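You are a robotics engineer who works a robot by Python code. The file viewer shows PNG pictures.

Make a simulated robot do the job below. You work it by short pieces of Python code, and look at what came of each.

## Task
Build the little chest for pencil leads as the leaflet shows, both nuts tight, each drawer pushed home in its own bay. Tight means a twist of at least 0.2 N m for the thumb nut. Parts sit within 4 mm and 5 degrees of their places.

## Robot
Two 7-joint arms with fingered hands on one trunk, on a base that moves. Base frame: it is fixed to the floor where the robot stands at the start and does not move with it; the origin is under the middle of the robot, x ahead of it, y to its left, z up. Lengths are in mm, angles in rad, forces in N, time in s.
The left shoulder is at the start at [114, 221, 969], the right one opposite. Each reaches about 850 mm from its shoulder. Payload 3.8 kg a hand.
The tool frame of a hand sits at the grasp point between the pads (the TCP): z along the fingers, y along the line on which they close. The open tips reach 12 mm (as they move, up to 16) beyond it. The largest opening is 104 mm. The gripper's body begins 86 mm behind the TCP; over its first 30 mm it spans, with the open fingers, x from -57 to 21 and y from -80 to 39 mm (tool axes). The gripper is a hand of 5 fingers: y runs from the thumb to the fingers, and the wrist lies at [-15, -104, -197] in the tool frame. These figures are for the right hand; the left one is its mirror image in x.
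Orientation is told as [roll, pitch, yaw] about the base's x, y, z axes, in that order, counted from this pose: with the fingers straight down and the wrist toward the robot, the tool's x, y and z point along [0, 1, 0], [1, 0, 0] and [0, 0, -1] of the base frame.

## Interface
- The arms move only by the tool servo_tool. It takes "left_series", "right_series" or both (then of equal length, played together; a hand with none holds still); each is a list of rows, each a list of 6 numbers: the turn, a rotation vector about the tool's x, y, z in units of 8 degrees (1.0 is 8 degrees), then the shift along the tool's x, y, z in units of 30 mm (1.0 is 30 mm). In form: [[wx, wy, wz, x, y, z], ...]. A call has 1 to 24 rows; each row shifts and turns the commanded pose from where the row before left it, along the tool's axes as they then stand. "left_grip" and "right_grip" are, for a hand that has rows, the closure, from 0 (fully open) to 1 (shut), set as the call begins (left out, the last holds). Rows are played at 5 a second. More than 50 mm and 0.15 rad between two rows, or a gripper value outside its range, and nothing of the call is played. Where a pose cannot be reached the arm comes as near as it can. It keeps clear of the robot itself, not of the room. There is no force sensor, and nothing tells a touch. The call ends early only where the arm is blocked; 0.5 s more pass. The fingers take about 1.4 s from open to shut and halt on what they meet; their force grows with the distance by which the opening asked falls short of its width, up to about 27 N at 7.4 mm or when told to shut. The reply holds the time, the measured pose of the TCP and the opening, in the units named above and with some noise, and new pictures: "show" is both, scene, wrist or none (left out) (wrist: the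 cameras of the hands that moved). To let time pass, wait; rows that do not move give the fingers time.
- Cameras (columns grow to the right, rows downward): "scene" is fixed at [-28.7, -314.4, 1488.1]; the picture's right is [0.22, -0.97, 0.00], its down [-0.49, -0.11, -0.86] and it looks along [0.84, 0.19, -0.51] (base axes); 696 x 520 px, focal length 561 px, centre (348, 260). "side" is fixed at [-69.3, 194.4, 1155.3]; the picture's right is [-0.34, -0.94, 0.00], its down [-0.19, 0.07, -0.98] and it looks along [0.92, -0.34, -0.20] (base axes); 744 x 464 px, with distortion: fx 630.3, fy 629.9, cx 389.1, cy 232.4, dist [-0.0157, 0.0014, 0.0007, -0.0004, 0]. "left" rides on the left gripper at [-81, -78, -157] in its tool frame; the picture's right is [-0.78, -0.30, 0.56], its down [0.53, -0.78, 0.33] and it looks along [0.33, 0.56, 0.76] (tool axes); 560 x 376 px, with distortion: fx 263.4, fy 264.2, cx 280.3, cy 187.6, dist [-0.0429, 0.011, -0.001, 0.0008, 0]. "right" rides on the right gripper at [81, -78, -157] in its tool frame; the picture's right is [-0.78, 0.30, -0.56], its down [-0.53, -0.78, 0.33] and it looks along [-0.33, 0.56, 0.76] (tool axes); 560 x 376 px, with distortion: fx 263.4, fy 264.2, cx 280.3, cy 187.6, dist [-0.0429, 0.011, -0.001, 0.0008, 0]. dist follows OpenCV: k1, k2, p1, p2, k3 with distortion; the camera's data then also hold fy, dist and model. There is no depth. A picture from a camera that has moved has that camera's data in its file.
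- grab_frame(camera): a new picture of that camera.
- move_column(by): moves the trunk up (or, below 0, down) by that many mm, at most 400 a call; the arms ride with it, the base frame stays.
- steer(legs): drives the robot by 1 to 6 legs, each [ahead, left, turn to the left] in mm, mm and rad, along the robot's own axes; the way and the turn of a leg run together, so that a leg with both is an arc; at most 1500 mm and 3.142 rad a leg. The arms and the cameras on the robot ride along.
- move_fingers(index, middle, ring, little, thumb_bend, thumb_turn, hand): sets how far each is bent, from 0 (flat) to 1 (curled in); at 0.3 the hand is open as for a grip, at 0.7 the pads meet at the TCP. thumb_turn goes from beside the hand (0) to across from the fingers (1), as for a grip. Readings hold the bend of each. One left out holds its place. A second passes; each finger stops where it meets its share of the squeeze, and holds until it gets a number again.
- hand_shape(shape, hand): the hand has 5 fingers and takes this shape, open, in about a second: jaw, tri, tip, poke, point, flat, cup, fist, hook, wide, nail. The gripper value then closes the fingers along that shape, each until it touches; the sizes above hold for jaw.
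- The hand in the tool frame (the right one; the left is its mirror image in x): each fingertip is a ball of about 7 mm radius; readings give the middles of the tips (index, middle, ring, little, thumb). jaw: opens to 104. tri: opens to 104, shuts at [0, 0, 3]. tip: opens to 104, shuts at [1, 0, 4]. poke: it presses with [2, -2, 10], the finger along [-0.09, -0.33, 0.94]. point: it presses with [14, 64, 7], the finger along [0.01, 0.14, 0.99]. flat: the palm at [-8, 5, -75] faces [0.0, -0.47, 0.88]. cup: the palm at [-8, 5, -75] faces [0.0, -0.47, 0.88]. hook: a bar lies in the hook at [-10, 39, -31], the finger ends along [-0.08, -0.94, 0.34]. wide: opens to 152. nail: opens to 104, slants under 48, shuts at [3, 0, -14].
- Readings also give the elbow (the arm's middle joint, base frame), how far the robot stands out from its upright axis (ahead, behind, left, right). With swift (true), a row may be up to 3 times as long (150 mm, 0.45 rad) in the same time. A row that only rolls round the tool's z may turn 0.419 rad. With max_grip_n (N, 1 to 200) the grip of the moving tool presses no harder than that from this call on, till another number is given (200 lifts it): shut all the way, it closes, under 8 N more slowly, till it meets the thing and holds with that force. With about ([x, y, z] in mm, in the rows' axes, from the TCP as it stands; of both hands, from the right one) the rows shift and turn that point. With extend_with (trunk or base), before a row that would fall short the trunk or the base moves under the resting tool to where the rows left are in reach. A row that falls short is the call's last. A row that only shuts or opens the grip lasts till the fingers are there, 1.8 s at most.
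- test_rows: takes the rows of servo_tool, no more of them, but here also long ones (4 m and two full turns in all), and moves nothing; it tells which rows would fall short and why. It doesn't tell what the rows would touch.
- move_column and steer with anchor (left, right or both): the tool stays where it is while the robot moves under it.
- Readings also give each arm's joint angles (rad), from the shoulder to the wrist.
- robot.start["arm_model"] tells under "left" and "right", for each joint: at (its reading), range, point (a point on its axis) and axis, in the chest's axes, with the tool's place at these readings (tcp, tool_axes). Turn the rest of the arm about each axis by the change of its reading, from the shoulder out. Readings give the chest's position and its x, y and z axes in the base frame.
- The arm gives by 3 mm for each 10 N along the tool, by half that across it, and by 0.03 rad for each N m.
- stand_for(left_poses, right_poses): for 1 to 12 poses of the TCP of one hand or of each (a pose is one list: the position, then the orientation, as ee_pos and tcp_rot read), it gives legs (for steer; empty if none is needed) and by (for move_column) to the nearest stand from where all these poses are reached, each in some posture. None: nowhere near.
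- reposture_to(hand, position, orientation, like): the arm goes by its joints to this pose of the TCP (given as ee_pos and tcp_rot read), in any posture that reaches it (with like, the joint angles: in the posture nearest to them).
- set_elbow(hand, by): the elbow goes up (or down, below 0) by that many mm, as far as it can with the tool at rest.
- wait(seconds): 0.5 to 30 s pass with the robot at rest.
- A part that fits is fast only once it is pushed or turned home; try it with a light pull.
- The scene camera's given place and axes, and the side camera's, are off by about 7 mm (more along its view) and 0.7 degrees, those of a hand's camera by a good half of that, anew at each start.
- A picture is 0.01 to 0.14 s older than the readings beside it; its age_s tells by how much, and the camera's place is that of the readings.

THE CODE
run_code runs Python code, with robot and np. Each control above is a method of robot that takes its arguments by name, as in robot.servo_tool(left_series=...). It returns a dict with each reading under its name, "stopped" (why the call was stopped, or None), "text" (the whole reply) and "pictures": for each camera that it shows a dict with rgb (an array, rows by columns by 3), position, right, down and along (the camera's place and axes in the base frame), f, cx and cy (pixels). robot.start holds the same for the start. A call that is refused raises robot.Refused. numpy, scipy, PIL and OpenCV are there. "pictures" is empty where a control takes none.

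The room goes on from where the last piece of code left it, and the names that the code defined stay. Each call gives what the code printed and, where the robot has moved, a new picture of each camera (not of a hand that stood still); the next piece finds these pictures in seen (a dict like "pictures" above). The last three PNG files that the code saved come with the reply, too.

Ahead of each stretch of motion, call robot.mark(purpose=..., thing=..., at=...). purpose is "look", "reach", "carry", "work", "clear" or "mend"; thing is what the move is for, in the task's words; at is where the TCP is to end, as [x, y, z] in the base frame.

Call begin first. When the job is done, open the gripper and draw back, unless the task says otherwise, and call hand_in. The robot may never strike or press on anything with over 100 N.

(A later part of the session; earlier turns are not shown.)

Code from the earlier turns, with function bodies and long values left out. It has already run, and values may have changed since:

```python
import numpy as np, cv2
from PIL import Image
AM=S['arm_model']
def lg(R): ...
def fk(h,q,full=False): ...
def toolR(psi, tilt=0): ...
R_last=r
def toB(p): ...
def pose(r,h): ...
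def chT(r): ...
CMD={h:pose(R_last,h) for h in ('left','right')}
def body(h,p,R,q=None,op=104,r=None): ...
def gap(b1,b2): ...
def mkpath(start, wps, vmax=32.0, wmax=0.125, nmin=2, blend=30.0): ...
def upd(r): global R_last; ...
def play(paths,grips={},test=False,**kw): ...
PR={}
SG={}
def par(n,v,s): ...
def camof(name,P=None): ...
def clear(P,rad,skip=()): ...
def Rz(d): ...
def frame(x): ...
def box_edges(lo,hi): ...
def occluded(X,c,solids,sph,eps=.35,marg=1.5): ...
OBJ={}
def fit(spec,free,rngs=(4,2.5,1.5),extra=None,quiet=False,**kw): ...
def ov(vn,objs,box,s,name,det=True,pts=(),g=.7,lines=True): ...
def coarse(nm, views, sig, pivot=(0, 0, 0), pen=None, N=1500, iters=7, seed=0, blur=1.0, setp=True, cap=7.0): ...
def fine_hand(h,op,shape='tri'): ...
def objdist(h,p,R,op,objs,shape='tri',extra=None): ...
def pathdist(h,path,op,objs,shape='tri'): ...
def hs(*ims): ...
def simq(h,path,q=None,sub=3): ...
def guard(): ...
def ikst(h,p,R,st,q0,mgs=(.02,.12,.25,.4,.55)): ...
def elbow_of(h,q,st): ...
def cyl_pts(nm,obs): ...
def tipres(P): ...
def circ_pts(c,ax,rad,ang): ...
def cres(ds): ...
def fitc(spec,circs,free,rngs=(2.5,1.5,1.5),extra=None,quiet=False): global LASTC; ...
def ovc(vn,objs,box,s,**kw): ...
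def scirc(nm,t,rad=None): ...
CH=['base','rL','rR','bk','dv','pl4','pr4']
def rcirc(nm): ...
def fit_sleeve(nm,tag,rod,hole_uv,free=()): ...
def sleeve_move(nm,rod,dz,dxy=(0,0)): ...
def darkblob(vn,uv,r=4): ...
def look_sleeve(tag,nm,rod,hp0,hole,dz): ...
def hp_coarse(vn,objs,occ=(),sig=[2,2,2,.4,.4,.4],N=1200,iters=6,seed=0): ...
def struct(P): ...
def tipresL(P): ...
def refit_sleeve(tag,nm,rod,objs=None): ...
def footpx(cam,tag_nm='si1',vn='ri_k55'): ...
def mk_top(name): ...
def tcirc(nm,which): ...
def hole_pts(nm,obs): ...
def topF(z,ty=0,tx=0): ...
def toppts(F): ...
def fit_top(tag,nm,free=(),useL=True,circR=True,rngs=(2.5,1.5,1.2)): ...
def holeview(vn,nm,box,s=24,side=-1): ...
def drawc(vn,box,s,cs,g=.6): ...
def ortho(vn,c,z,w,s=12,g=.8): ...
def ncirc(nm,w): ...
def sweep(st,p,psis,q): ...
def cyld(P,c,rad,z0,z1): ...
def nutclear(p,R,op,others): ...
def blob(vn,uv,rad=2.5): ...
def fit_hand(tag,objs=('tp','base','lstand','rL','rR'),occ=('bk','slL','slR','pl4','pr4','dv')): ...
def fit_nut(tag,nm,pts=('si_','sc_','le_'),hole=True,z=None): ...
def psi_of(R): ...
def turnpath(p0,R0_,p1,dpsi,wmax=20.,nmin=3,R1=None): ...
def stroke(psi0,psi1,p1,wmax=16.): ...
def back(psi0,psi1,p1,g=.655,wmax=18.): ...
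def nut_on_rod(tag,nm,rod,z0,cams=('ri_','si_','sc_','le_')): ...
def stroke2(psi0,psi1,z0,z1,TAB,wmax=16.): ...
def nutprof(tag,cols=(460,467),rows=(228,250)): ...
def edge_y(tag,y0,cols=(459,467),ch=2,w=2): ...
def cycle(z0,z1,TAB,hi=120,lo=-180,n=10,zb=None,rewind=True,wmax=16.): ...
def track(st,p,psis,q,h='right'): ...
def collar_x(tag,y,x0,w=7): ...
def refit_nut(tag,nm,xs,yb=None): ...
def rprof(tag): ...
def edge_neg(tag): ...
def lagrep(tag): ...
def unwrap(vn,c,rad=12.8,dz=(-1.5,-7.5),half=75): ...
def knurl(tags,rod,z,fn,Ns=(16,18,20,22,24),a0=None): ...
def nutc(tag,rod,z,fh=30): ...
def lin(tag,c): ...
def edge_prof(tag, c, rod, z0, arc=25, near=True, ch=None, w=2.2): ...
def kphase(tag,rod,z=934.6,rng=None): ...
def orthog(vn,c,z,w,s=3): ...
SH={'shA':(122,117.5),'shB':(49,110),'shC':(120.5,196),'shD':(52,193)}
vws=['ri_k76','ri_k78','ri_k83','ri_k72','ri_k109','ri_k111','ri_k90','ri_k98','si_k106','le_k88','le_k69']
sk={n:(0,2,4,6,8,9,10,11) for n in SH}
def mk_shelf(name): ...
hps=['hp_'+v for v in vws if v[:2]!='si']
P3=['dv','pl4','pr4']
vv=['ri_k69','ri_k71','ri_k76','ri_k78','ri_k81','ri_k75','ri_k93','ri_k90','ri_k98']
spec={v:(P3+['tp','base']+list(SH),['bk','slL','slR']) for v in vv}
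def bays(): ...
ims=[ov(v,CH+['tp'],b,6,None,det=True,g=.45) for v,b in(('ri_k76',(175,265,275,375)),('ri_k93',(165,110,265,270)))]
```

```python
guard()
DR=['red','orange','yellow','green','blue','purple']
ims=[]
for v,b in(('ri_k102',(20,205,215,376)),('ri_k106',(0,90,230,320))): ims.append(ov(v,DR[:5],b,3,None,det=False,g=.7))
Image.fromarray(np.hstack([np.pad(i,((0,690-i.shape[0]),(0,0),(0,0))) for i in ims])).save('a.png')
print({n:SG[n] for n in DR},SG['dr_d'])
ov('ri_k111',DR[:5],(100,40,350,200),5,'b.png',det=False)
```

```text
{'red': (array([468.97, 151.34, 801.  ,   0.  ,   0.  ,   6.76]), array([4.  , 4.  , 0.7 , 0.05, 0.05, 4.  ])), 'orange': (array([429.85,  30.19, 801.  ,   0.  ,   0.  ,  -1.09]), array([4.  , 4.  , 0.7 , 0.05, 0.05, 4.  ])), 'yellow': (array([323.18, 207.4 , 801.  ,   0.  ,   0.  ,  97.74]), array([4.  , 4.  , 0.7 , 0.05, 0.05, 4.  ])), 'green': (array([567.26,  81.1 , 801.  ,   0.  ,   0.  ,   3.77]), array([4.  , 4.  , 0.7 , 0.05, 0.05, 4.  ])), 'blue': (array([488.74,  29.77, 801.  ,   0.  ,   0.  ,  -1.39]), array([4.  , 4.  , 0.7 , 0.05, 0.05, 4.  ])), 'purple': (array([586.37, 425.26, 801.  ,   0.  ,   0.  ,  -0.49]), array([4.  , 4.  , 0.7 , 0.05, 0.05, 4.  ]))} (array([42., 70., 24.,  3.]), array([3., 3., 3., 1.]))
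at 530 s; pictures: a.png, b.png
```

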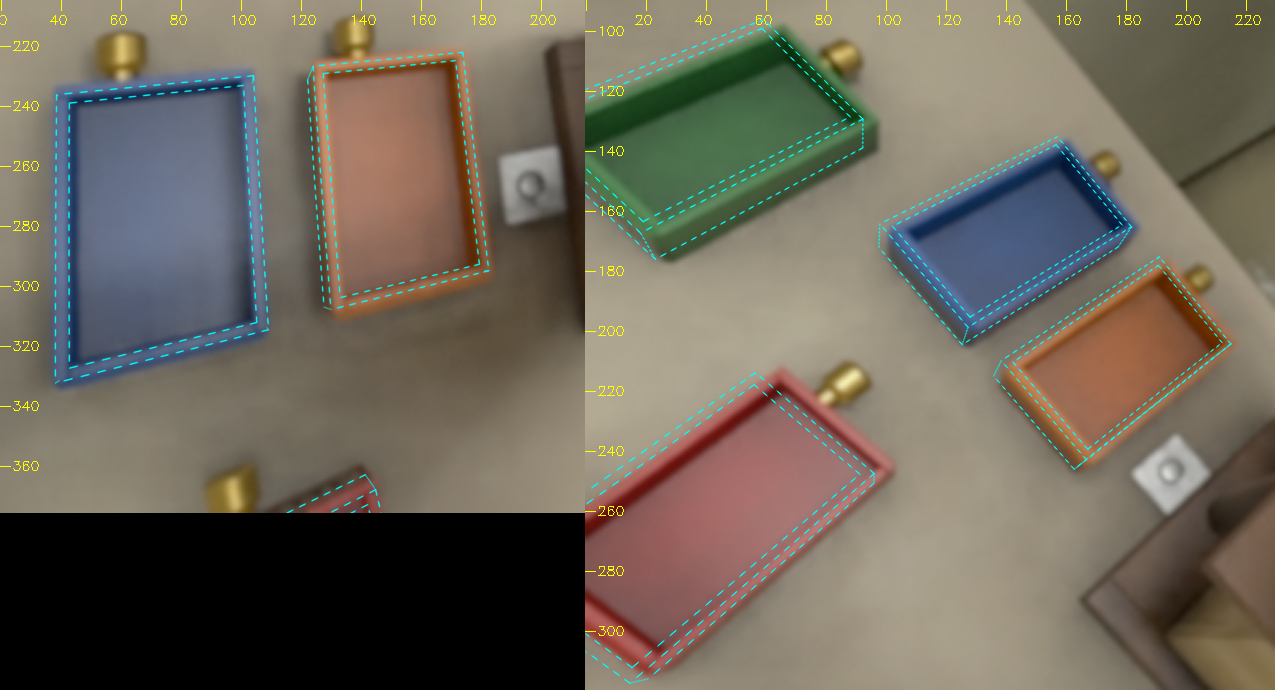

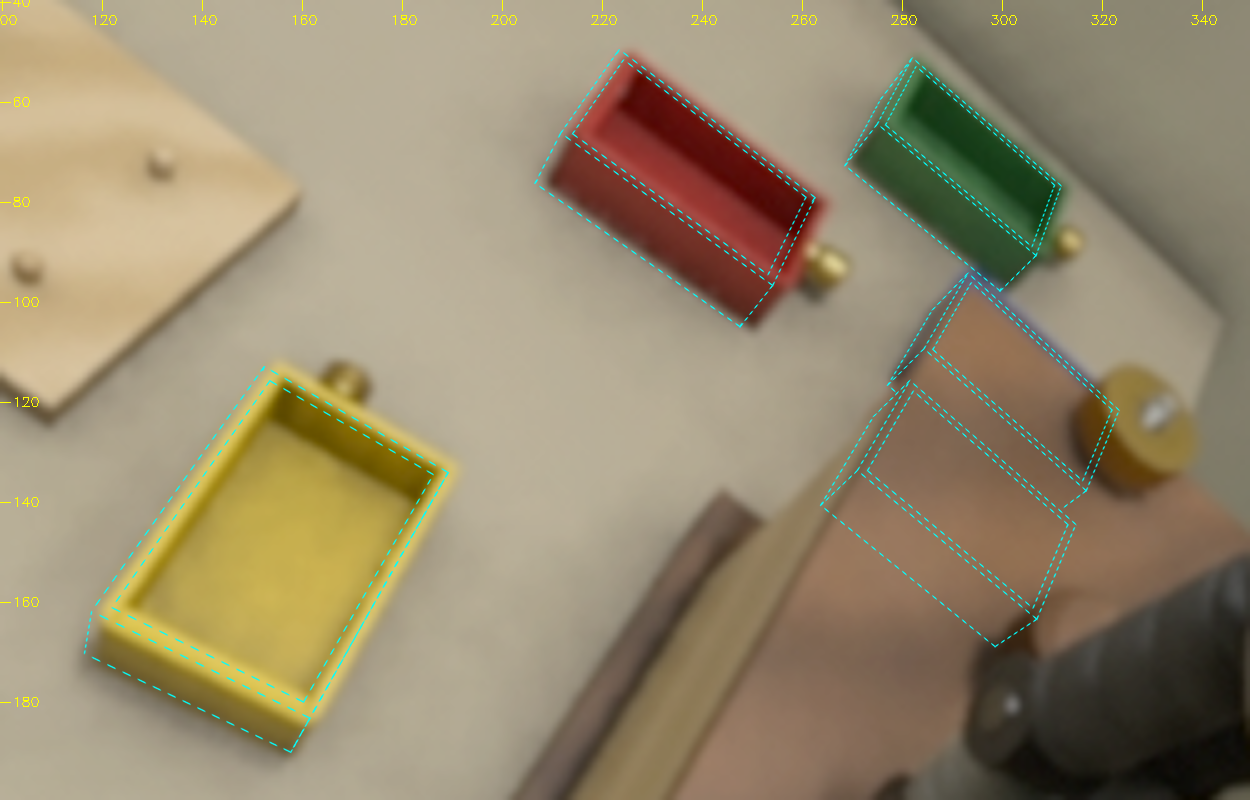

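```python
guard()
D5=DR[:5]; PR['dr_d']=np.array([45,73,22.5,3.2]); SG['dr_d']=(PR['dr_d'].copy(),np.array([2,2,2,1.]))
vv=['ri_k102','ri_k106','ri_k108','ri_k93','ri_k111','ri_k109','ri_k90','ri_k73']
occ=['tp','bk','pl4','pr4','base']
for n in D5:
    PR[n][2]=801; coarse(n,{v:occ+[m for m in D5 if m!=n] for v in vv+['si_k106']} if n in('red','yellow') else {v:occ+[m for m in D5 if m!=n] for v in vv},[2,2,.3,.02,.02,1.5],pivot=(0,36,0))
    PR[n][3:5]=0; SG[n]=(np.r_[PR[n][:2],801,0,0,PR[n][5]],np.array([3,3,.5,.05,.05,2]))
spec={v:(D5+['tp','base'],['bk','pl4','pr4','slL','slR']) for v in vv}; spec.update({v:(D5,occ) for v in('si_k106','sc_k86','sc_k65')})
fit(spec,D5+['dr_d'],rngs=(2.5,1.8),quiet=True)
fit(spec,D5+['dr_d']+['hp_'+v for v in vv],rngs=(2,1.5,1.2))
ims=[]
for v,b in(('ri_k102',(20,205,215,376)),('ri_k106',(0,90,230,320))): ims.append(ov(v,DR[:5],b,3,None,det=False,g=.7))
Image.fromarray(np.hstack([np.pad(i,((0,690-i.shape[0]),(0,0),(0,0))) for i in ims])).save('a.png')
ov('ri_k111',DR[:5]+['tp'],(100,40,350,200),5,'b.png',det=False); ov('si_k106',DR[:5]+['tp','bk'],(365,240,445,315),12,'c.png',det=False)
```

```text
coarse red [-1.92 -3.93  0.14 -0.    0.    0.15] 451.6 from 341.3
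coarse orange [-0.96 -0.37 -0.    0.    0.01  0.37] 359.5 from 330.6
coarse yellow [-1.36 -1.1  -0.26  0.    0.    0.11] 370.1 from 337.8
coarse green [-3.54 -1.96  0.21  0.    0.   -0.1 ] 275.4 from 218.0
coarse blue [-0.22 -1.33 -0.27 -0.    0.    0.26] 326.7 from 317.4
red [470.18 148.46 801.62  -0.02   0.     6.11] +- [0.15 0.12 0.17 0.05 0.05 0.14]
orange [431.03  29.69 801.88  -0.01   0.01  -0.57] +- [0.13 0.11 0.2  0.05 0.05 0.14]
yellow [323.94 206.79 802.1   -0.02   0.    97.48] +- [0.15 0.13 0.16 0.05 0.05 0.13]
green [568.25  81.62 802.53   0.01   0.01   4.74] +- [0.27 0.17 0.23 0.05 0.05 0.19]
blue [491.41  28.44 800.57  -0.01  -0.    -0.58] +- [0.16 0.15 0.25 0.05 0.05 0.12]
dr_d [44.37 73.57 21.82  2.83] +- [0.07 0.09 0.13 0.04]
hp_ri_k102 [-2.52 -0.05  1.67 -0.16 -0.23  0.11] +- [0.16 0.14 0.21 0.07 0.07 0.05]
hp_ri_k106 [-2.14 -1.51 -0.75 -0.43 -0.13  0.18] +- [0.23 0.16 0.18 0.07 0.08 0.05]
hp_ri_k108 [-0.85 -1.09  2.7   0.01 -0.02 -0.21] +- [0.16 0.12 0.22 0.06 0.07 0.05]
hp_ri_k93 [-1.25  0.46  1.03 -0.09 -0.24 -0.11] +- [0.13 0.15 0.2  0.08 0.06 0.05]
hp_ri_k111 [ 0.73 -1.27  1.39 -0.01  0.23 -0.04] +- [0.13 0.26 0.26 0.1  0.04 0.06]
hp_ri_k109 [-0.24 -0.43  1.43 -0.05  0.12 -0.08] +- [0.19 0.16 0.36 0.07 0.06 0.07]
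hp_ri_k90 [-0.62  0.1   0.01 -0.42  0.2  -0.01] +- [0.11 0.15 0.13 0.07 0.05 0.05]
hp_ri_k73 [-0.12 -1.45  0.53  0.04  0.26 -0.2 ] +- [0.16 0.17 0.26 0.07 0.05 0.04]
   ri_k102 511 0.53   ri_k106 453 0.87   ri_k108 590 0.54   ri_k93 395 0.46   ri_k111 289 0.54   ri_k109 197 0.48   ri_k90 366 0.45   ri_k73 489 0.55   si_k106 37 0.59   sc_k86 25 0.6   sc_k65 24 0.68
at 530 s; pictures: a.png, b.png, c.png
```

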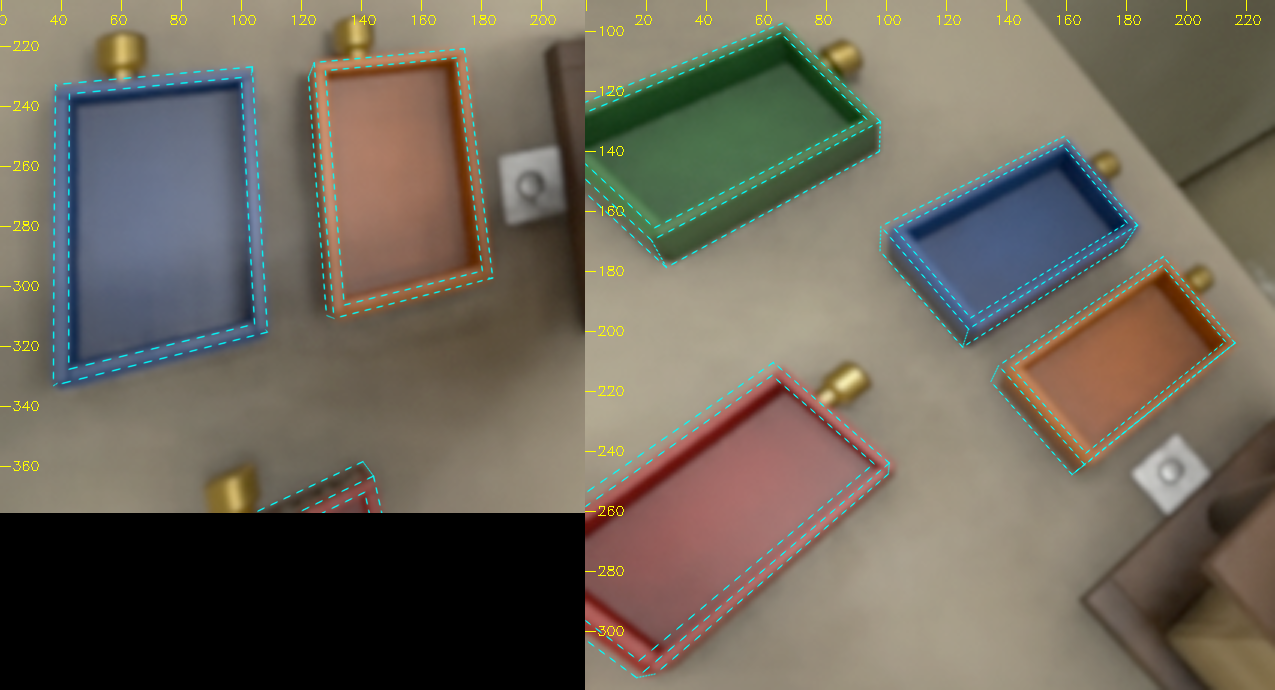

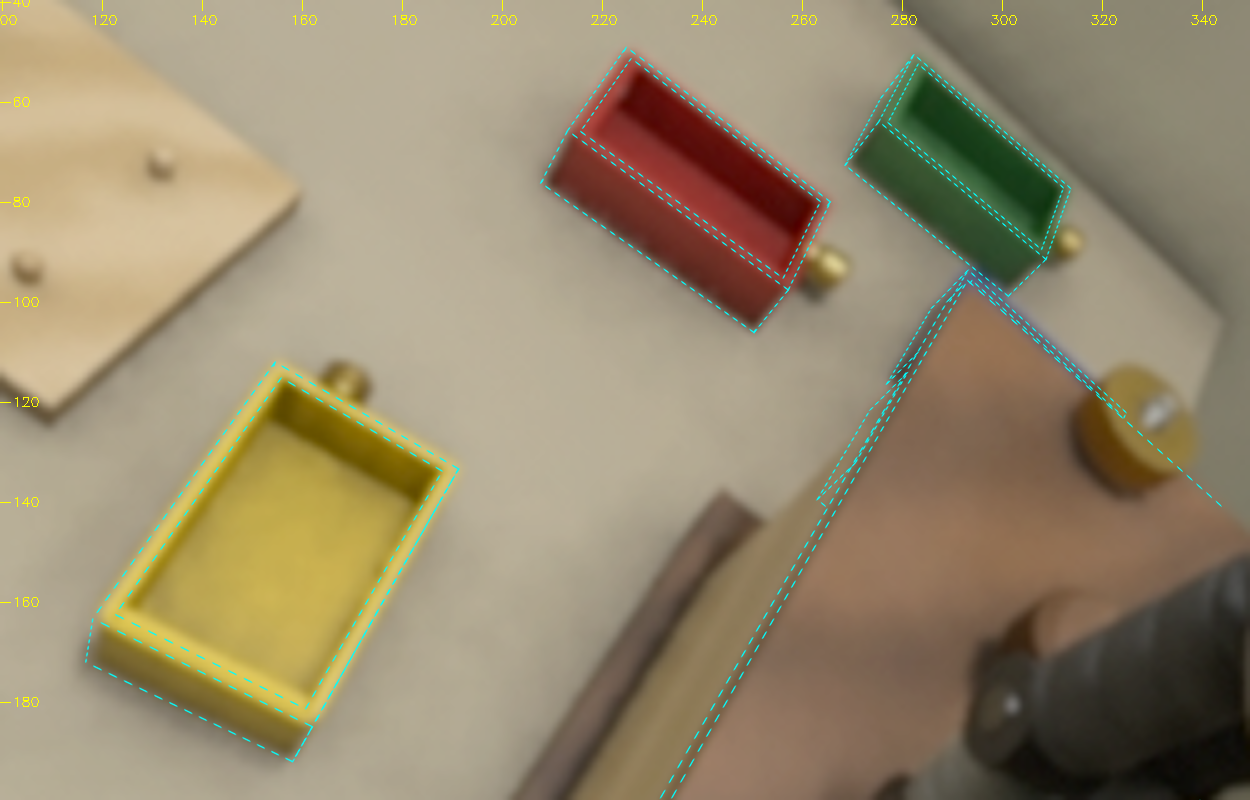

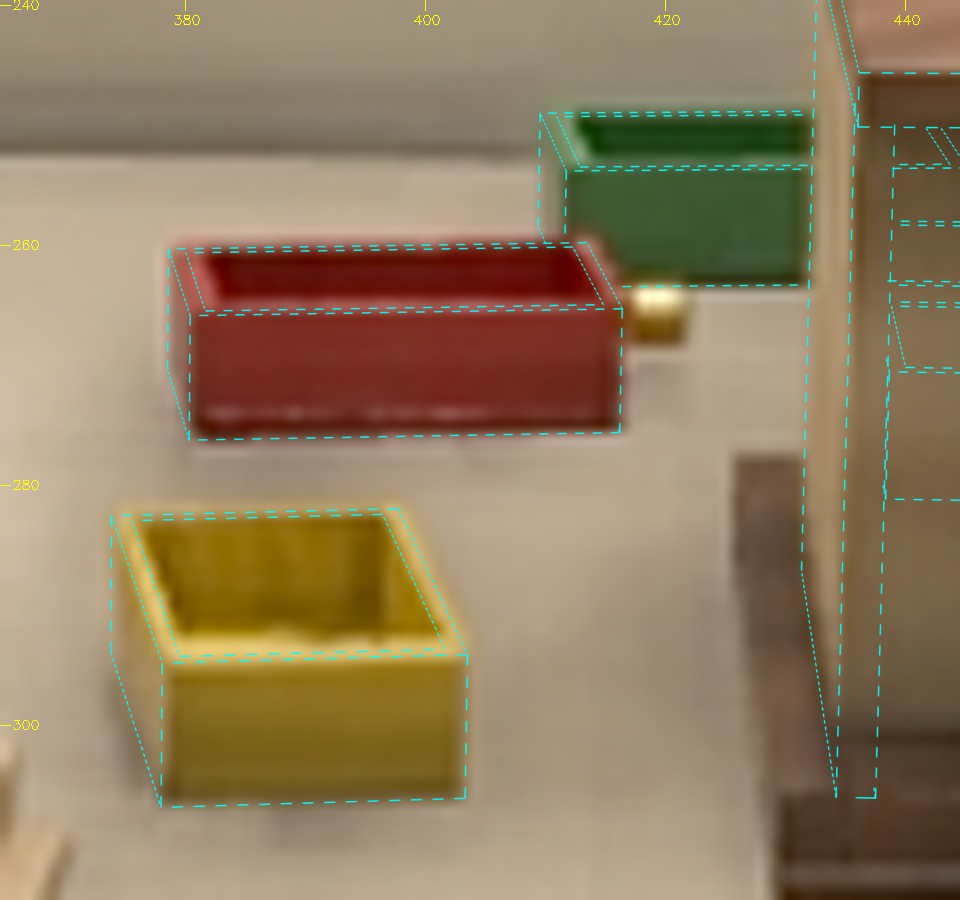

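```python
guard()
import time
BC={-1:265.6,1:317.0}; BYAW=-.7
def sgrasp(F,tilt=16,y=-25.,z=-1.5):
    R=F[1]@toolR(0,tilt); return F[0]+F[1]@[0,y,z]-R@[0,0,3.6],R
def shF(side,ztop,vfar): return np.array([BC[side],vfar-37.1,ztop]),Rz(BYAW)
def drF(side,zb,vfront): return np.array([BC[side],vfront,zb]),Rz(BYAW)
def dgrasp(F,tilt=28,y=12.,z=15.):
    R=F[1]@toolR(0,tilt); return F[0]+F[1]@[0,y,z]-R@[0,0,3.6],R
TASK={}
for n,side,z in(('shA',-1,852),('shB',1,852),('shC',-1,884),('shD',1,884)):
    TASK[n]=[sgrasp(frame(PR[n])),sgrasp(shF(side,z+5,27)),sgrasp(shF(side,z,84)),(np.array([BC[side],-12,z+6]),toolR(0,35)),(np.array([BC[side],27,z+6]),toolR(0,35))]
for n,side,z in(('red',-1,819),('orange',1,819),('yellow',-1,851),('green',1,851),('blue',-1,883),('purple',1,883)):
    TASK[n]=[dgrasp(frame(PR[n])),dgrasp(drF(side,z+2,-45)),dgrasp(drF(side,z,10)),(np.array([BC[side],-25,z+16]),toolR(0,35))]
SEEDS=[np.array(R_last['right_joint angles']),np.array([1.3,.3,-1.5,.8,-2.4,1.3,-1.5]),np.array([1.9,.8,-2.,2.0,-1.6,1.7,-.6])]
def ev(st,poses):
    out=[];eu=-1e9
    for p,R in poses:
        b=(-1,None)
        for q0 in SEEDS:
            c=ikst('right',p,R,st,q0,mgs=(.02,.15,.3))
            if c[0]>b[0]: b=c
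            if b[0]>=.29: break
        if b[0]<0: return -1,0
        out.append(min(b[0],.3)); eu=max(eu,elbow_of('right',b[1],st)[0])
    return round(min(out),2),round(eu)
t0=time.time()
for st in [(66,-353,88,1330),(66,-353,88,1200),(66,-450,88,1200),(0,-450,88,1160),(-80,-450,88,1160),(-80,-450,88,1230),(-80,-400,88,1230),(-20,-400,88,1230),(-80,-500,88,1120)]:
    print(st,{n:ev(st,P)[0] for n,P in TASK.items()},round(time.time()-t0))
```

```text
(66, -353, 88, 1330) {'shA': 0.18, 'shB': 0.15, 'shC': 0.17, 'shD': -1, 'red': 0.17, 'orange': 0.14, 'yellow': 0.13, 'green': 0.08, 'blue': 0.09, 'purple': -1} 1
(66, -353, 88, 1200) {'shA': 0.11, 'shB': 0.09, 'shC': 0.09, 'shD': -1, 'red': 0.11, 'orange': 0.1, 'yellow': -1, 'green': 0.02, 'blue': 0.03, 'purple': -1} 2
(66, -450, 88, 1200) {'shA': 0.29, 'shB': 0.19, 'shC': 0.13, 'shD': -1, 'red': 0.29, 'orange': 0.26, 'yellow': 0.02, 'green': 0.27, 'blue': 0.23, 'purple': -1} 2
(0, -450, 88, 1160) {'shA': 0.23, 'shB': 0.21, 'shC': 0.18, 'shD': 0.16, 'red': 0.23, 'orange': 0.21, 'yellow': -1, 'green': 0.15, 'blue': 0.12, 'purple': -1} 3
(-80, -450, 88, 1160) {'shA': 0.21, 'shB': 0.14, 'shC': 0.16, 'shD': 0.19, 'red': 0.16, 'orange': 0.08, 'yellow': -1, 'green': 0.13, 'blue': 0.1, 'purple': -1} 3
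(-80, -450, 88, 1230) {'shA': 0.18, 'shB': 0.1, 'shC': 0.21, 'shD': 0.14, 'red': 0.13, 'orange': 0.05, 'yellow': -1, 'green': 0.08, 'blue': 0.2, 'purple': -1} 4
(-80, -400, 88, 1230) {'shA': 0.08, 'shB': -1, 'shC': 0.11, 'shD': 0.02, 'red': 0.03, 'orange': -1, 'yellow': 0.02, 'green': -1, 'blue': 0.1, 'purple': -1} 5
(-20, -400, 88, 1230) {'shA': 0.18, 'shB': 0.1, 'shC': 0.2, 'shD': 0.13, 'red': 0.16, 'orange': 0.05, 'yellow': 0.02, 'green': 0.08, 'blue': 0.15, 'purple': -1} 5
(-80, -500, 88, 1120) {'shA': 0.27, 'shB': 0.28, 'shC': 0.24, 'shD': 0.26, 'red': 0.25, 'orange': 0.22, 'yellow': -1, 'green': 0.24, 'blue': 0.18, 'purple': -1} 5
at 530 s; pictures: none, as the robot has not moved
```

```python
guard()
t0=time.time(); RES={}
for hd in (88,75,102):
  for u in (0,66,130,200):
    for v in (-370,-420,-470):
      for z in (1100,1180,1260):
        st=(u,v,hd,z); RES[st]={n:ev(st,P) for n,P in TASK.items()}
        if time.time()-t0>100: break
print(len(RES),round(time.time()-t0))
def best(names,k=6):
    sc_=sorted([(min(RES[s][n][0] for n in names),max(RES[s][n][1] for n in names),s) for s in RES if max(RES[s][n][1] for n in names)<575],reverse=True)[:k]; print(names,sc_)
best(['shA','shB','shC','shD','red','orange','yellow','green','blue']); best(['shA','shB','shC','shD','red','orange']); best(['yellow','green','blue']); best(['yellow','green','blue','purple']); best(['purple']); best(['red','orange','yellow','green','blue'])
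```

```text
108 88
['shA', 'shB', 'shC', 'shD', 'red', 'orange', 'yellow', 'green', 'blue'] [(0.02, 543, (66, -420, 102, 1260)), (0.02, 494, (0, -370, 88, 1260)), (0.02, 488, (0, -420, 102, 1260)), (-1, 574, (66, -370, 88, 1180)), (-1, 570, (66, -470, 88, 1100)), (-1, 564, (66, -370, 75, 1180))]
['shA', 'shB', 'shC', 'shD', 'red', 'orange'] [(0.14, 521, (66, -420, 102, 1260)), (0.13, 536, (66, -470, 102, 1180)), (0.12, 564, (130, -370, 102, 1260)), (0.12, 496, (0, -370, 75, 1180)), (0.11, 495, (0, -420, 88, 1180)), (0.1, 487, (0, -470, 102, 1180))]
['yellow', 'green', 'blue'] [(0.02, 550, (66, -370, 88, 1260)), (0.02, 543, (66, -420, 102, 1260)), (0.02, 531, (66, -370, 75, 1260)), (0.02, 529, (66, -420, 88, 1260)), (0.02, 524, (66, -470, 102, 1260)), (0.02, 494, (0, -370, 88, 1260))]
['yellow', 'green', 'blue', 'purple'] [(-1, 574, (66, -370, 88, 1180)), (-1, 570, (66, -470, 88, 1100)), (-1, 564, (66, -370, 75, 1180)), (-1, 562, (66, -420, 88, 1180)), (-1, 560, (130, -470, 88, 1260)), (-1, 560, (66, -470, 75, 1100))]
['purple'] [(-1, 0, (200, -370, 102, 1260)), (-1, 0, (200, -370, 102, 1180)), (-1, 0, (200, -370, 102, 1100)), (-1, 0, (200, -370, 88, 1260)), (-1, 0, (200, -370, 88, 1180)), (-1, 0, (200, -370, 88, 1100))]
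['red', 'orange', 'yellow', 'green', 'blue'] [(0.02, 550, (66, -370, 88, 1260)), (0.02, 543, (66, -420, 102, 1260)), (0.02, 531, (66, -370, 75, 1260)), (0.02, 529, (66, -420, 88, 1260)), (0.02, 524, (66, -470, 102, 1260)), (0.02, 494, (0, -370, 88, 1260))]
at 530 s; pictures: none, as the robot has not moved
```

```python
guard()
SEEDS=[np.array(R_last['right_joint angles']),np.array([1.3,.3,-1.5,.8,-2.4,1.3,-1.5]),np.array([1.9,.8,-2.,2.0,-1.6,1.7,-.6]),np.array([1.5,1.2,-2.,2.0,-2.4,.7,-2.1]),np.array([1.,.8,-1.2,1.3,-2.,.6,-2.6])]
Fy=frame(PR['yellow'])
for st in [(66,-353,88,1330),(66,-353,88,1260),(66,-400,88,1260),(66,-420,88,1200),(30,-430,88,1180),(0,-450,88,1160),(20,-400,88,1200),(66,-420,102,1220)]:
    print(st,'yellow',[(t,ev(st,[dgrasp(Fy,t)])) for t in(0,8,16,22,28)],'bay16',[ev(st,[dgrasp(drF(s,z+2,-45),16),dgrasp(drF(s,z,8),16)])[0] for s,z in((-1,851),(1,851))],'push',[ev(st,[(np.array([BC[s],v_,z+16]),toolR(0,t)) for v_ in(-25,10)])[0] for s,z,t in((-1,851,16),(1,851,16),(1,851,28))],'shD',ev(st,TASK['shD'][:1])[0],'green',ev(st,[dgrasp(frame(PR['green']),16)]))
Fp=frame(PR['purple'])
for t in (0,16,28,36,42):
    p,R=dgrasp(Fp,t); s=fine_hand('right',56); print(t,{k:round(v,1) for k,v in clear(p+s[:,:3]@R.T,s[:,3]).items() if v<50},[(st,ev(st,[(p,R)])) for st in[(200,-353,88,1000),(250,-353,88,1000),(200,-353,75,1000),(130,-353,75,1000),(250,-353,88,1080)]])
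```

```text
(66, -353, 88, 1330) yellow [(0, (0.3, 452)), (8, (0.3, 453)), (16, (0.12, 427)), (22, (0.18, 428)), (28, (0.13, 426))] bay16 [0.29, 0.3] push [0.3, 0.3, 0.19] shD -1 green (0.3, 521)
(66, -353, 88, 1260) yellow [(0, (0.3, 490)), (8, (0.3, 495)), (16, (0.29, 486)), (22, (-1, 0)), (28, (0.02, 460))] bay16 [0.29, 0.22] push [0.29, 0.24, 0.21] shD 0.11 green (0.3, 552)
(66, -400, 88, 1260) yellow [(0, (0.3, 457)), (8, (0.3, 461)), (16, (-1, 0)), (22, (-1, 0)), (28, (0.02, 421))] bay16 [0.3, 0.28] push [0.3, 0.3, 0.28] shD -1 green (0.3, 532)
(66, -420, 88, 1200) yellow [(0, (0.3, 474)), (8, (0.3, 479)), (16, (0.12, 481)), (22, (-1, 0)), (28, (-1, 0))] bay16 [0.28, 0.3] push [0.29, 0.3, 0.25] shD -1 green (0.3, 547)
(30, -430, 88, 1180) yellow [(0, (0.3, 453)), (8, (0.22, 452)), (16, (-1, 0)), (22, (-1, 0)), (28, (-1, 0))] bay16 [0.27, 0.25] push [0.29, 0.29, 0.19] shD 0.2 green (0.3, 518)
(0, -450, 88, 1160) yellow [(0, (0.27, 414)), (8, (0.03, 426)), (16, (-1, 0)), (22, (-1, 0)), (28, (-1, 0))] bay16 [0.27, 0.26] push [0.29, 0.3, 0.19] shD 0.3 green (0.3, 488)
(20, -400, 88, 1200) yellow [(0, (0.3, 456)), (8, (0.27, 454)), (16, (-1, 0)), (22, (-1, 0)), (28, (-1, 0))] bay16 [0.24, 0.2] push [0.27, 0.24, 0.15] shD 0.29 green (0.3, 513)
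(66, -420, 102, 1220) yellow [(0, (0.3, 491)), (8, (0.3, 496)), (16, (0.26, 498)), (22, (0.02, 498)), (28, (-1, 0))] bay16 [0.23, 0.17] push [0.26, 0.21, 0.14] shD 0.3 green (0.3, 549)
0 {'table': 7.6, 'stand': 22.0, 'rwall': 7.9, 'bwall': 34.1, 'leaflet': -36.4} [((200, -353, 88, 1000), (-1, 0)), ((250, -353, 88, 1000), (-1, 0)), ((200, -353, 75, 1000), (-1, 0)), ((130, -353, 75, 1000), (-1, 0)), ((250, -353, 88, 1080), (-1, 0))]
16 {'table': 4.9, 'stand': 12.3, 'rwall': 7.7, 'leaflet': -25.3} [((200, -353, 88, 1000), (-1, 0)), ((250, -353, 88, 1000), (0.3, 505)), ((200, -353, 75, 1000), (-1, 0)), ((130, -353, 75, 1000), (-1, 0)), ((250, -353, 88, 1080), (-1, 0))]
28 {'table': 3.1, 'stand': -0.1, 'rwall': 7.5, 'leaflet': -28.4} [((200, -353, 88, 1000), (0.3, 557)), ((250, -353, 88, 1000), (0.3, 589)), ((200, -353, 75, 1000), (-1, 0)), ((130, -353, 75, 1000), (-1, 0)), ((250, -353, 88, 1080), (0.3, 521))]
36 {'table': 2.0, 'stand': -2.1, 'rwall': 7.4, 'leaflet': -9.5} [((200, -353, 88, 1000), (0.3, 584)), ((250, -353, 88, 1000), (0.3, 614)), ((200, -353, 75, 1000), (0.3, 511)), ((130, -353, 75, 1000), (-1, 0)), ((250, -353, 88, 1080), (0.3, 566))]
42 {'table': 1.2, 'stand': 1.2, 'rwall': 7.4, 'leaflet': 1.0} [((200, -353, 88, 1000), (0.3, 597)), ((250, -353, 88, 1000), (0.3, 628)), ((200, -353, 75, 1000), (0.3, 545)), ((130, -353, 75, 1000), (0.3, 488)), ((250, -353, 88, 1080), (0.3, 584))]
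at 530 s; pictures: none, as the robot has not moved
```

```python
guard()
TASK={}
for n,side,z in(('shA',-1,852),('shB',1,852),('shC',-1,884),('shD',1,884)):
    TASK[n]=[sgrasp(frame(PR[n])),sgrasp(shF(side,z+5,27)),sgrasp(shF(side,z,84)),(np.array([BC[side],-12,z+4]),toolR(0,26)),(np.array([BC[side],27,z+4]),toolR(0,26))]
for n,side,z in(('red',-1,819),('orange',1,819),('yellow',-1,851),('green',1,851),('blue',-1,883)):
    TASK[n]=[dgrasp(frame(PR[n]),16),dgrasp(drF(side,z+2,-45),16),dgrasp(drF(side,z,8),16),(np.array([BC[side],-25,z+16]),toolR(0,20))]
for st in [(66,-353,88,1230),(66,-353,88,1260),(66,-353,88,1280),(66,-353,102,1260),(66,-353,96,1280),(66,-420,102,1220),(66,-420,98,1220),(66,-400,98,1240),(50,-400,96,1230)]:
    print(st,{n:[ev(st,[x])[0] for x in P] for n,P in TASK.items()},max(ev(st,P)[1] for P in TASK.values()))
```

```text
(66, -353, 88, 1230) {'shA': [0.3, 0.26, 0.3, 0.24, 0.3], 'shB': [0.22, 0.19, 0.29, 0.21, 0.25], 'shC': [0.3, 0.19, 0.3, 0.2, 0.27], 'shD': [0.2, 0.13, 0.3, 0.14, 0.25], 'red': [0.3, 0.29, 0.3, 0.27], 'orange': [0.3, 0.22, 0.27, 0.23], 'yellow': [0.3, 0.24, 0.3, 0.24], 'green': [0.3, 0.17, 0.3, 0.18], 'blue': [0.3, 0.18, 0.28, 0.18]} 562
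(66, -353, 88, 1260) {'shA': [0.3, 0.28, 0.3, 0.25, 0.27], 'shB': [0.26, 0.24, 0.3, 0.25, 0.3], 'shC': [0.3, 0.27, 0.3, 0.26, 0.3], 'shD': [0.11, 0.21, 0.29, 0.21, 0.26], 'red': [0.3, 0.26, 0.29, 0.25], 'orange': [0.3, 0.27, 0.3, 0.29], 'yellow': [0.29, 0.29, 0.3, 0.27], 'green': [0.3, 0.22, 0.29, 0.24], 'blue': [0.3, 0.25, 0.3, 0.26]} 552
(66, -353, 88, 1280) {'shA': [0.3, 0.26, 0.29, 0.23, 0.28], 'shB': [0.23, 0.28, 0.3, 0.27, 0.3], 'shC': [0.3, 0.29, 0.3, 0.25, 0.28], 'shD': [-1, 0.23, 0.3, 0.25, 0.3], 'red': [0.3, 0.25, 0.3, 0.26], 'orange': [0.3, 0.3, 0.3, 0.3], 'yellow': [0.19, 0.27, 0.3, 0.25], 'green': [0.3, 0.26, 0.3, 0.28], 'blue': [0.3, 0.3, 0.3, 0.28]} 543
(66, -353, 102, 1260) {'shA': [0.3, 0.2, 0.23, 0.17, 0.2], 'shB': [0.3, 0.14, 0.29, 0.17, 0.26], 'shC': [0.3, 0.12, 0.25, 0.14, 0.21], 'shD': [0.3, 0.06, 0.22, 0.08, 0.18], 'red': [0.3, 0.19, 0.26, 0.19], 'orange': [0.28, 0.2, 0.3, 0.22], 'yellow': [0.3, 0.17, 0.24, 0.19], 'green': [0.26, 0.11, 0.26, 0.13], 'blue': [0.22, 0.1, 0.24, 0.11]} 558
(66, -353, 96, 1280) {'shA': [0.3, 0.22, 0.28, 0.2, 0.25], 'shB': [0.3, 0.27, 0.3, 0.26, 0.3], 'shC': [0.3, 0.24, 0.27, 0.21, 0.24], 'shD': [0.28, 0.19, 0.29, 0.21, 0.28], 'red': [0.3, 0.24, 0.3, 0.24], 'orange': [0.3, 0.3, 0.3, 0.3], 'yellow': [0.3, 0.23, 0.26, 0.21], 'green': [0.3, 0.24, 0.3, 0.25], 'blue': [0.27, 0.22, 0.28, 0.23]} 550
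(66, -420, 102, 1220) {'shA': [0.3, 0.25, 0.3, 0.24, 0.26], 'shB': [0.3, 0.19, 0.28, 0.21, 0.29], 'shC': [0.3, 0.19, 0.3, 0.2, 0.28], 'shD': [0.3, 0.13, 0.27, 0.14, 0.23], 'red': [0.3, 0.26, 0.29, 0.24], 'orange': [0.3, 0.24, 0.3, 0.25], 'yellow': [0.26, 0.23, 0.3, 0.23], 'green': [0.3, 0.17, 0.25, 0.18], 'blue': [0.3, 0.17, 0.27, 0.17]} 549
(66, -420, 98, 1220) {'shA': [0.3, 0.3, 0.3, 0.27, 0.29], 'shB': [0.3, 0.23, 0.29, 0.24, 0.29], 'shC': [0.3, 0.24, 0.3, 0.24, 0.3], 'shD': [0.29, 0.18, 0.3, 0.19, 0.26], 'red': [0.3, 0.28, 0.3, 0.27], 'orange': [0.3, 0.25, 0.3, 0.27], 'yellow': [0.21, 0.28, 0.3, 0.28], 'green': [0.3, 0.22, 0.29, 0.22], 'blue': [0.3, 0.23, 0.29, 0.23]} 549
(66, -400, 98, 1240) {'shA': [0.3, 0.27, 0.3, 0.24, 0.27], 'shB': [0.3, 0.23, 0.3, 0.25, 0.3], 'shC': [0.3, 0.23, 0.3, 0.24, 0.29], 'shD': [0.3, 0.17, 0.27, 0.19, 0.26], 'red': [0.3, 0.26, 0.29, 0.24], 'orange': [0.3, 0.27, 0.3, 0.29], 'yellow': [0.26, 0.28, 0.3, 0.26], 'green': [0.3, 0.22, 0.28, 0.23], 'blue': [0.3, 0.22, 0.3, 0.22]} 549
(50, -400, 96, 1230) {'shA': [0.3, 0.27, 0.3, 0.24, 0.27], 'shB': [0.3, 0.22, 0.3, 0.24, 0.3], 'shC': [0.3, 0.21, 0.3, 0.22, 0.29], 'shD': [0.3, 0.16, 0.28, 0.17, 0.27], 'red': [0.3, 0.26, 0.29, 0.24], 'orange': [0.3, 0.27, 0.3, 0.28], 'yellow': [0.16, 0.25, 0.3, 0.26], 'green': [0.3, 0.2, 0.28, 0.21], 'blue': [0.3, 0.19, 0.3, 0.19]} 539
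at 530 s; pictures: none, as the robot has not moved
```

```python
guard()
print(CMD['left'][0],psi_of(CMD['left'][1]),R_last['left_joint angles'])
c0,Rc=chT(R_last)
for tgt,ps in(((-330,-20,880),50),((-330,20,900),20),((-300,40,900),0),((-330,-40,870),80)):
    lp=mkpath(CMD['left'],[(np.array([-190,130,1060.]),toolR(ps/3)),(np.array(tgt,float),toolR(ps))],blend=60)
    Q=simq('left',lp); q=Q[-1,:7]; m=AM['left']; el=c0+Rc@fk('left',q,True)[2][3]
    b=body('left',lp[-1][0],lp[-1][1],q,15); sp=np.c_[b[0]-[0,0,80],b[1]]
    X=np.array([[265,20,850.],[317,20,885],[265,-30,885],[120,100,820],[50,100,820],[50,190,820]])
    print(tgt,ps,len(lp),Q[:,7].max().round(4),q.round(2),'marg',np.minimum(Q[:,:7]-m['lo'],m['hi']-Q[:,:7]).min().round(2),el.round(),[occluded(X,camof(v)['position'],[],sp).astype(int).tolist() for v in('si_k106','sc_k106')])
    play({'left':lp},test=True)
```

```text
[ -46.  187. 1105.] -14.999999999999996 [0.956, 0.414, -0.513, 1.278, 1.358, -1.758, -1.258]
(-330, -20, 880) 50 16 0.0001 [-0.53  0.67  0.43  1.82  1.3  -1.08 -0.98] marg 0.26 [-347. -411. 1124.] [[0, 0, 0, 0, 0, 0], [0, 0, 0, 0, 0, 0]]
every row is in reach
left fingertips at the last pose, as now bent (base frame): [[303.0, -179.0, 878.0], [295.0, -164.0, 878.0], [269.0, -160.0, 937.0], [262.0, -151.0, 944.0], [274.0, -186.0, 879.0]]
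(-330, 20, 900) 20 15 0.0001 [-0.18  0.87  0.17  1.54  1.52 -1.36 -1.41] marg 0.25 [-380. -324. 1141.] [[0, 0, 0, 0, 0, 0], [0, 0, 0, 0, 0, 0]]
every row is in reach
left fingertips at the last pose, as now bent (base frame): [[314.0, -150.0, 898.0], [315.0, -133.0, 898.0], [294.0, -116.0, 957.0], [293.0, -105.0, 964.0], [286.0, -141.0, 899.0]]
(-300, 40, 900) 0 14 0.0001 [ 0.11  0.88 -0.1   1.41  1.53 -1.52 -1.64] marg 0.25 [-374. -270. 1143.] [[0, 0, 1, 0, 0, 0], [0, 0, 0, 0, 0, 0]]
every row is in reach
left fingertips at the last pose, as now bent (base frame): [[345.0, -145.0, 897.0], [352.0, -129.0, 897.0], [338.0, -106.0, 957.0], [341.0, -96.0, 964.0], [322.0, -127.0, 898.0]]
(-330, -40, 870) 80 17 0.0001 [-0.67  0.46  0.47  2.01  0.88 -0.89 -0.4 ] marg 0.26 [-302. -461. 1113.] [[0, 0, 0, 0, 0, 0], [0, 0, 0, 0, 0, 0]]
every row is in reach
left fingertips at the last pose, as now bent (base frame): [[295.0, -190.0, 867.0], [281.0, -181.0, 868.0], [256.0, -191.0, 926.0], [245.0, -186.0, 934.0], [273.0, -210.0, 868.0]]
at 533 s; pictures: scene, side
```

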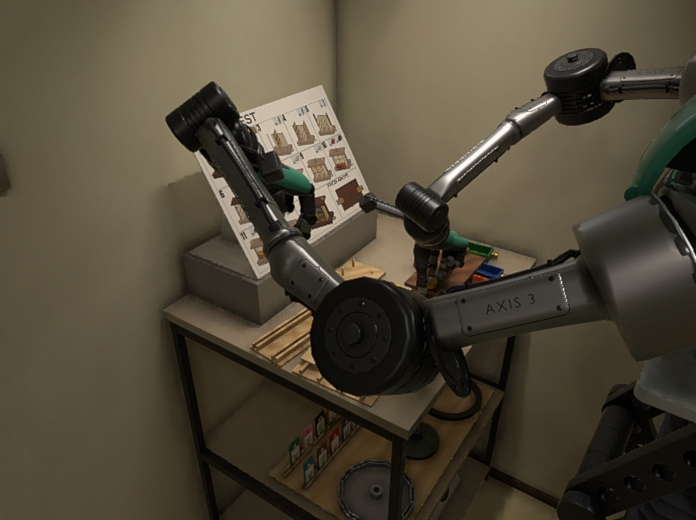

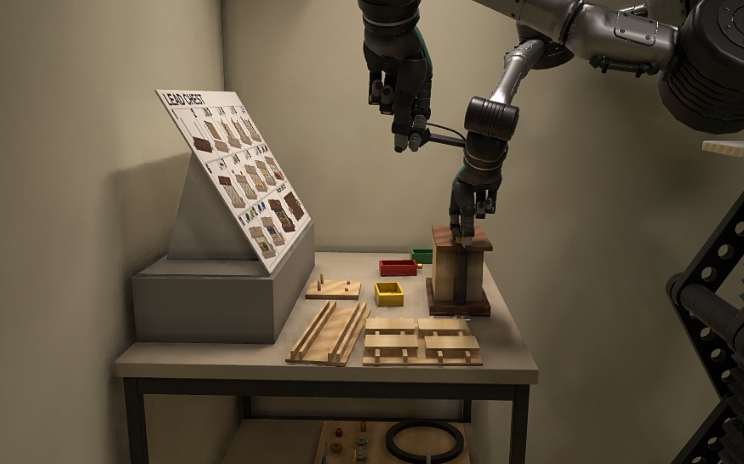

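```python
guard()
par('carr',[88,149,817.2,0,0,1.5],[3,3,1,.02,.02,1]); par('carr_d',[146,6.,-57,-19.5,26.5,64,11.],[3,1,3,3,3,3,2])
def _carr(P,cam=None):
    L,w,y1,y2,y3,y4,h=P['carr_d']; E=[];S=[]
    for y in(y1,y2,y3,y4):
        lo,hi=(-L/2,y-w/2,-h),(L/2,y+w/2,0); E+=[box_edges(lo,hi)[i] for i in(1,3,5,7)]; S.append((lo,hi))
    return frame(P['carr']),np.array(E,float),S
OBJ['carr']=_carr
vv=['ri_k83','ri_k72','ri_k109','si_k106','ri_k76','ri_k98']
SG['carr'][1][1]=.01
fit({v:(['carr'],list(SH)) for v in vv},['carr','carr_d'],rngs=(3,2,1.5))
Image.fromarray(np.hstack([ov('ri_k109',['carr']+list(SH),(0,150,170,350),3,None),ov('ri_k83',['carr']+list(SH),(30,100,180,300),3,None)])).save('a.png'); ov('si_k106',['carr']+list(SH),(355,310,490,370),8,'b.png')
Fc=frame(PR['carr']); L,w,*ys,h=PR['carr_d']
for n in SH:
    p,R=frame(PR[n]); e=Fc[1].T@(p-R[:,1]*37.1-Fc[0]); print(n,'rail faces from front end',[(round(y-w/2-e[1],1),round(y+w/2-e[1],1)) for y in ys if -10<y-e[1]<80])
st=(66,-353,88,1250)
for t in(28,33,38,42):
    print(t,'pick',[ev(st,[sgrasp(frame(PR[n]),t,-31 if n!='shA' else -14.5)])[0] for n in SH],'pre',[ev(st,[sgrasp(shF(s,z+5,34),t,-31)])[0] for s in(-1,1) for z in(852,884)],'in',[ev(st,[(np.array([BC[s],33,z]),toolR(0,t))])[0] for s in(-1,1) for z in(852,884)],
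      'gap upper',{k:round(v,1) for k,v in objdist('right',np.array([BC[-1],34.5,884]),toolR(0,t),2,['tp'],'tip').items() if k=='tp'},{k:round(v,1) for k,v in objdist('right',np.array([BC[-1],30,887]),toolR(0,t),45,['tp','dv','pl4'],'tip').items() if k!='chest'})
```

```text
carr [ 88.83 149.   815.33  -0.01   0.     1.62] +- [1.35 0.01 0.17 0.02 0.02 0.05]
carr_d [146.49   5.64 -55.7  -17.77  30.16  62.43  11.  ] +- [2.68 0.06 0.07 0.08 0.1  0.12 2.  ]
   ri_k83 106 0.55   ri_k72 100 0.66   ri_k109 91 0.59   si_k106 5 0.7   ri_k76 86 0.64   ri_k98 46 1.26
shA rail faces from front end [(np.float64(10.0), np.float64(15.7)), (np.float64(48.0), np.float64(53.6))]
shB rail faces from front end [(np.float64(15.3), np.float64(21.0)), (np.float64(53.3), np.float64(58.9))]
shC rail faces from front end [(np.float64(16.1), np.float64(21.8)), (np.float64(48.4), np.float64(54.0))]
shD rail faces from front end [(np.float64(16.3), np.float64(22.0)), (np.float64(48.6), np.float64(54.2))]
28 pick [0.3, 0.21, 0.3, 0.2] pre [0.22, 0.18, 0.18, 0.13] in [0.27, 0.3, 0.3, 0.25] gap upper {'tp': -0.5} {'tp': 2.6, 'dv': 1.0, 'pl4': 3.9}
33 pick [0.3, 0.2, 0.3, 0.21] pre [0.17, 0.14, 0.15, 0.12] in [0.25, 0.27, 0.22, 0.24] gap upper {'tp': 2.1} {'tp': 4.9, 'dv': 0.8, 'pl4': 3.7}
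38 pick [0.3, 0.18, 0.3, 0.21] pre [0.11, 0.08, 0.13, 0.11] in [0.23, 0.23, 0.19, 0.2] gap upper {'tp': 4.6} {'tp': 6.8, 'dv': 0.6, 'pl4': 3.5}
42 pick [0.3, 0.17, 0.3, 0.21] pre [0.07, 0.04, 0.11, 0.09] in [0.22, 0.19, 0.16, 0.19] gap upper {'tp': 6.4} {'tp': 8.4, 'dv': 0.4, 'pl4': 3.3}
at 533 s; pictures: a.png, b.png
```

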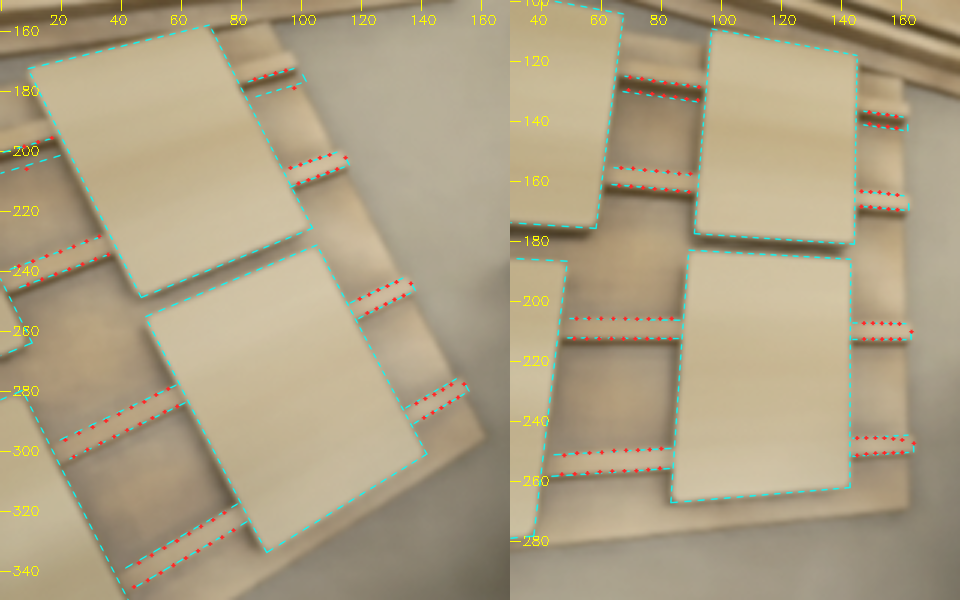

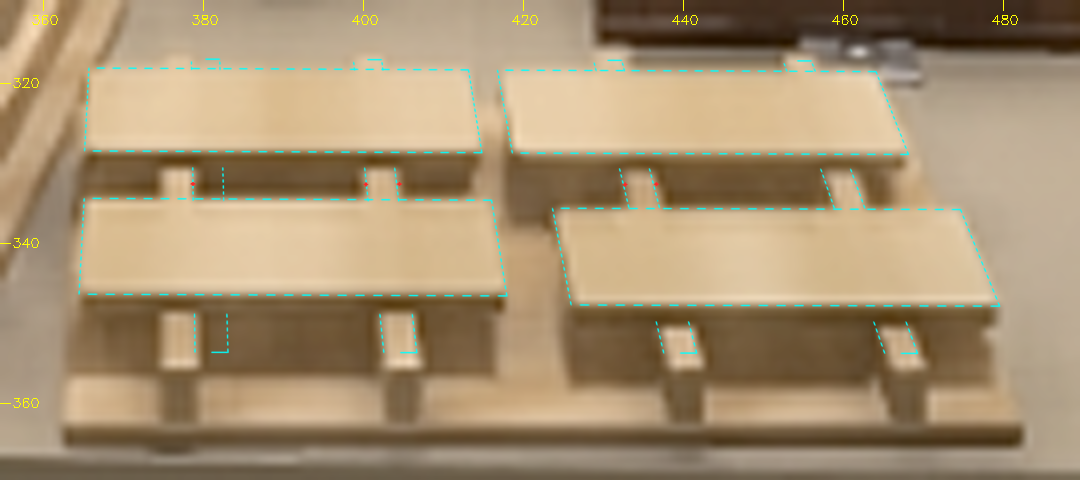

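```python
guard()
PR['carr_d'][5]=68.2; PR['carr'][2]=816.
def sgrasp(F,tilt=30,y=-31.,z=-2.):
    R=F[1]@toolR(0,tilt); return F[0]+F[1]@[0,y,z]-R@[0,0,3.6],R
gB=sgrasp(frame(PR['shB'])); print(gB[0])
p,R=CMD['right']
rp=mkpath(CMD['right'],[(p+[0,0,42],R),(p+[-60,0,58],toolR(2,10)),(gB[0]+[20,-5,155],gB[1])],blend=20,vmax=20)
lp=mkpath(CMD['left'],[(np.array([-190,130,1060.]),toolR(17)),(np.array([-330,-20,880.]),toolR(50))],blend=60)
n=max(len(rp),len(lp)); rp+=[rp[-1]]*(n-len(rp)); lp+=[lp[-1]]*(n-len(lp)); QR=simq('right',rp); QL=simq('left',lp)
print(n,[round(gap(body('right',*rp[i],QR[i,:7],45),body('left',*lp[i],QL[i,:7],15))) for i in range(n)],QR[:,7].max(),pathdist('right',rp[1:],45,['tp']))
t=play({'right':rp,'left':lp},test=True)
if 'every row' in t['text'] and 'short' not in t['text']:
    robot.mark(purpose='reach',thing='lower shelf',at=toB(gB[0]))
    r=play({'right':rp,'left':lp})
    if not r['stopped']:
        r=robot.move_column(by=-80); upd(r); print(r['stopped'],r['chest position'])
        for h in('left','right'):
            CMD[h]=(CMD[h][0]+[0,0,-80],CMD[h][1]); print(h,pose(r,h)[0]-CMD[h][0],np.degrees(lg(pose(r,h)[1]@CMD[h][1].T)))
        r=robot.hand_shape(shape='tip',hand='right'); upd(r); print(r['right_gripper_width'],r['right_fingertips'])
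```

```text
[ 48.46  78.26 821.64]
16 [94, 110, 127, 142, 152, 161, 167, 171, 174, 171, 168, 173, 187, 202, 214, 219] 9.986748739943563e-05 {'tp': (23.6, 0), 'chest': (2.3, 0)}
every row is in reach
left fingertips at the last pose, as now bent (base frame): [[303.0, -179.0, 878.0], [295.0, -164.0, 878.0], [269.0, -160.0, 937.0], [262.0, -151.0, 944.0], [274.0, -186.0, 879.0]]
right fingertips at the last pose, as now bent (base frame): [[724.0, -228.0, 979.0], [719.0, -243.0, 969.0], [671.0, -273.0, 1012.0], [666.0, -285.0, 1012.0], [665.0, -217.0, 975.0]]
right t 539.9 pos [ 68.85  68.55 976.4 ] err [ 0.39 -4.71 -0.24] rot err deg [ 0.37 -0.22  0.58] w 45.1 q [1.454, -0.028, -2.014, 1.592, -2.129, 1.847, 0.251] elbow [ 267.59  -53.8  1279.1 ] chest [  65.67 -374.09 1329.9 ]  
left t 539.9 pos [-327.25  -27.34  882.2 ] err [ 2.75 -7.34  2.2 ] rot err deg [-0.01  0.16  0.47] w 14.6 q [-0.564, 0.644, 0.449, 1.85, 1.283, -1.08, -0.969] elbow [-339.34 -418.76 1129.1 ] chest [  65.67 -374.09 1329.9 ]  
None [538.1, -632.6, 1248.9]
left [ 0.9  -6.11  3.9 ] [-0.08  0.44  0.46]
right [ 0.8  -2.1   2.26] [ 0.6  -0.22  0.52]
90.8 [[1.7, 58.6, 2.5], [-8.9, -4.9, -43.1], [-25.2, -7.0, -54.9], [-35.9, -7.8, -61.5], [-0.2, -59.3, 2.0]]
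at 542 s; pictures: scene, right, left, side
```

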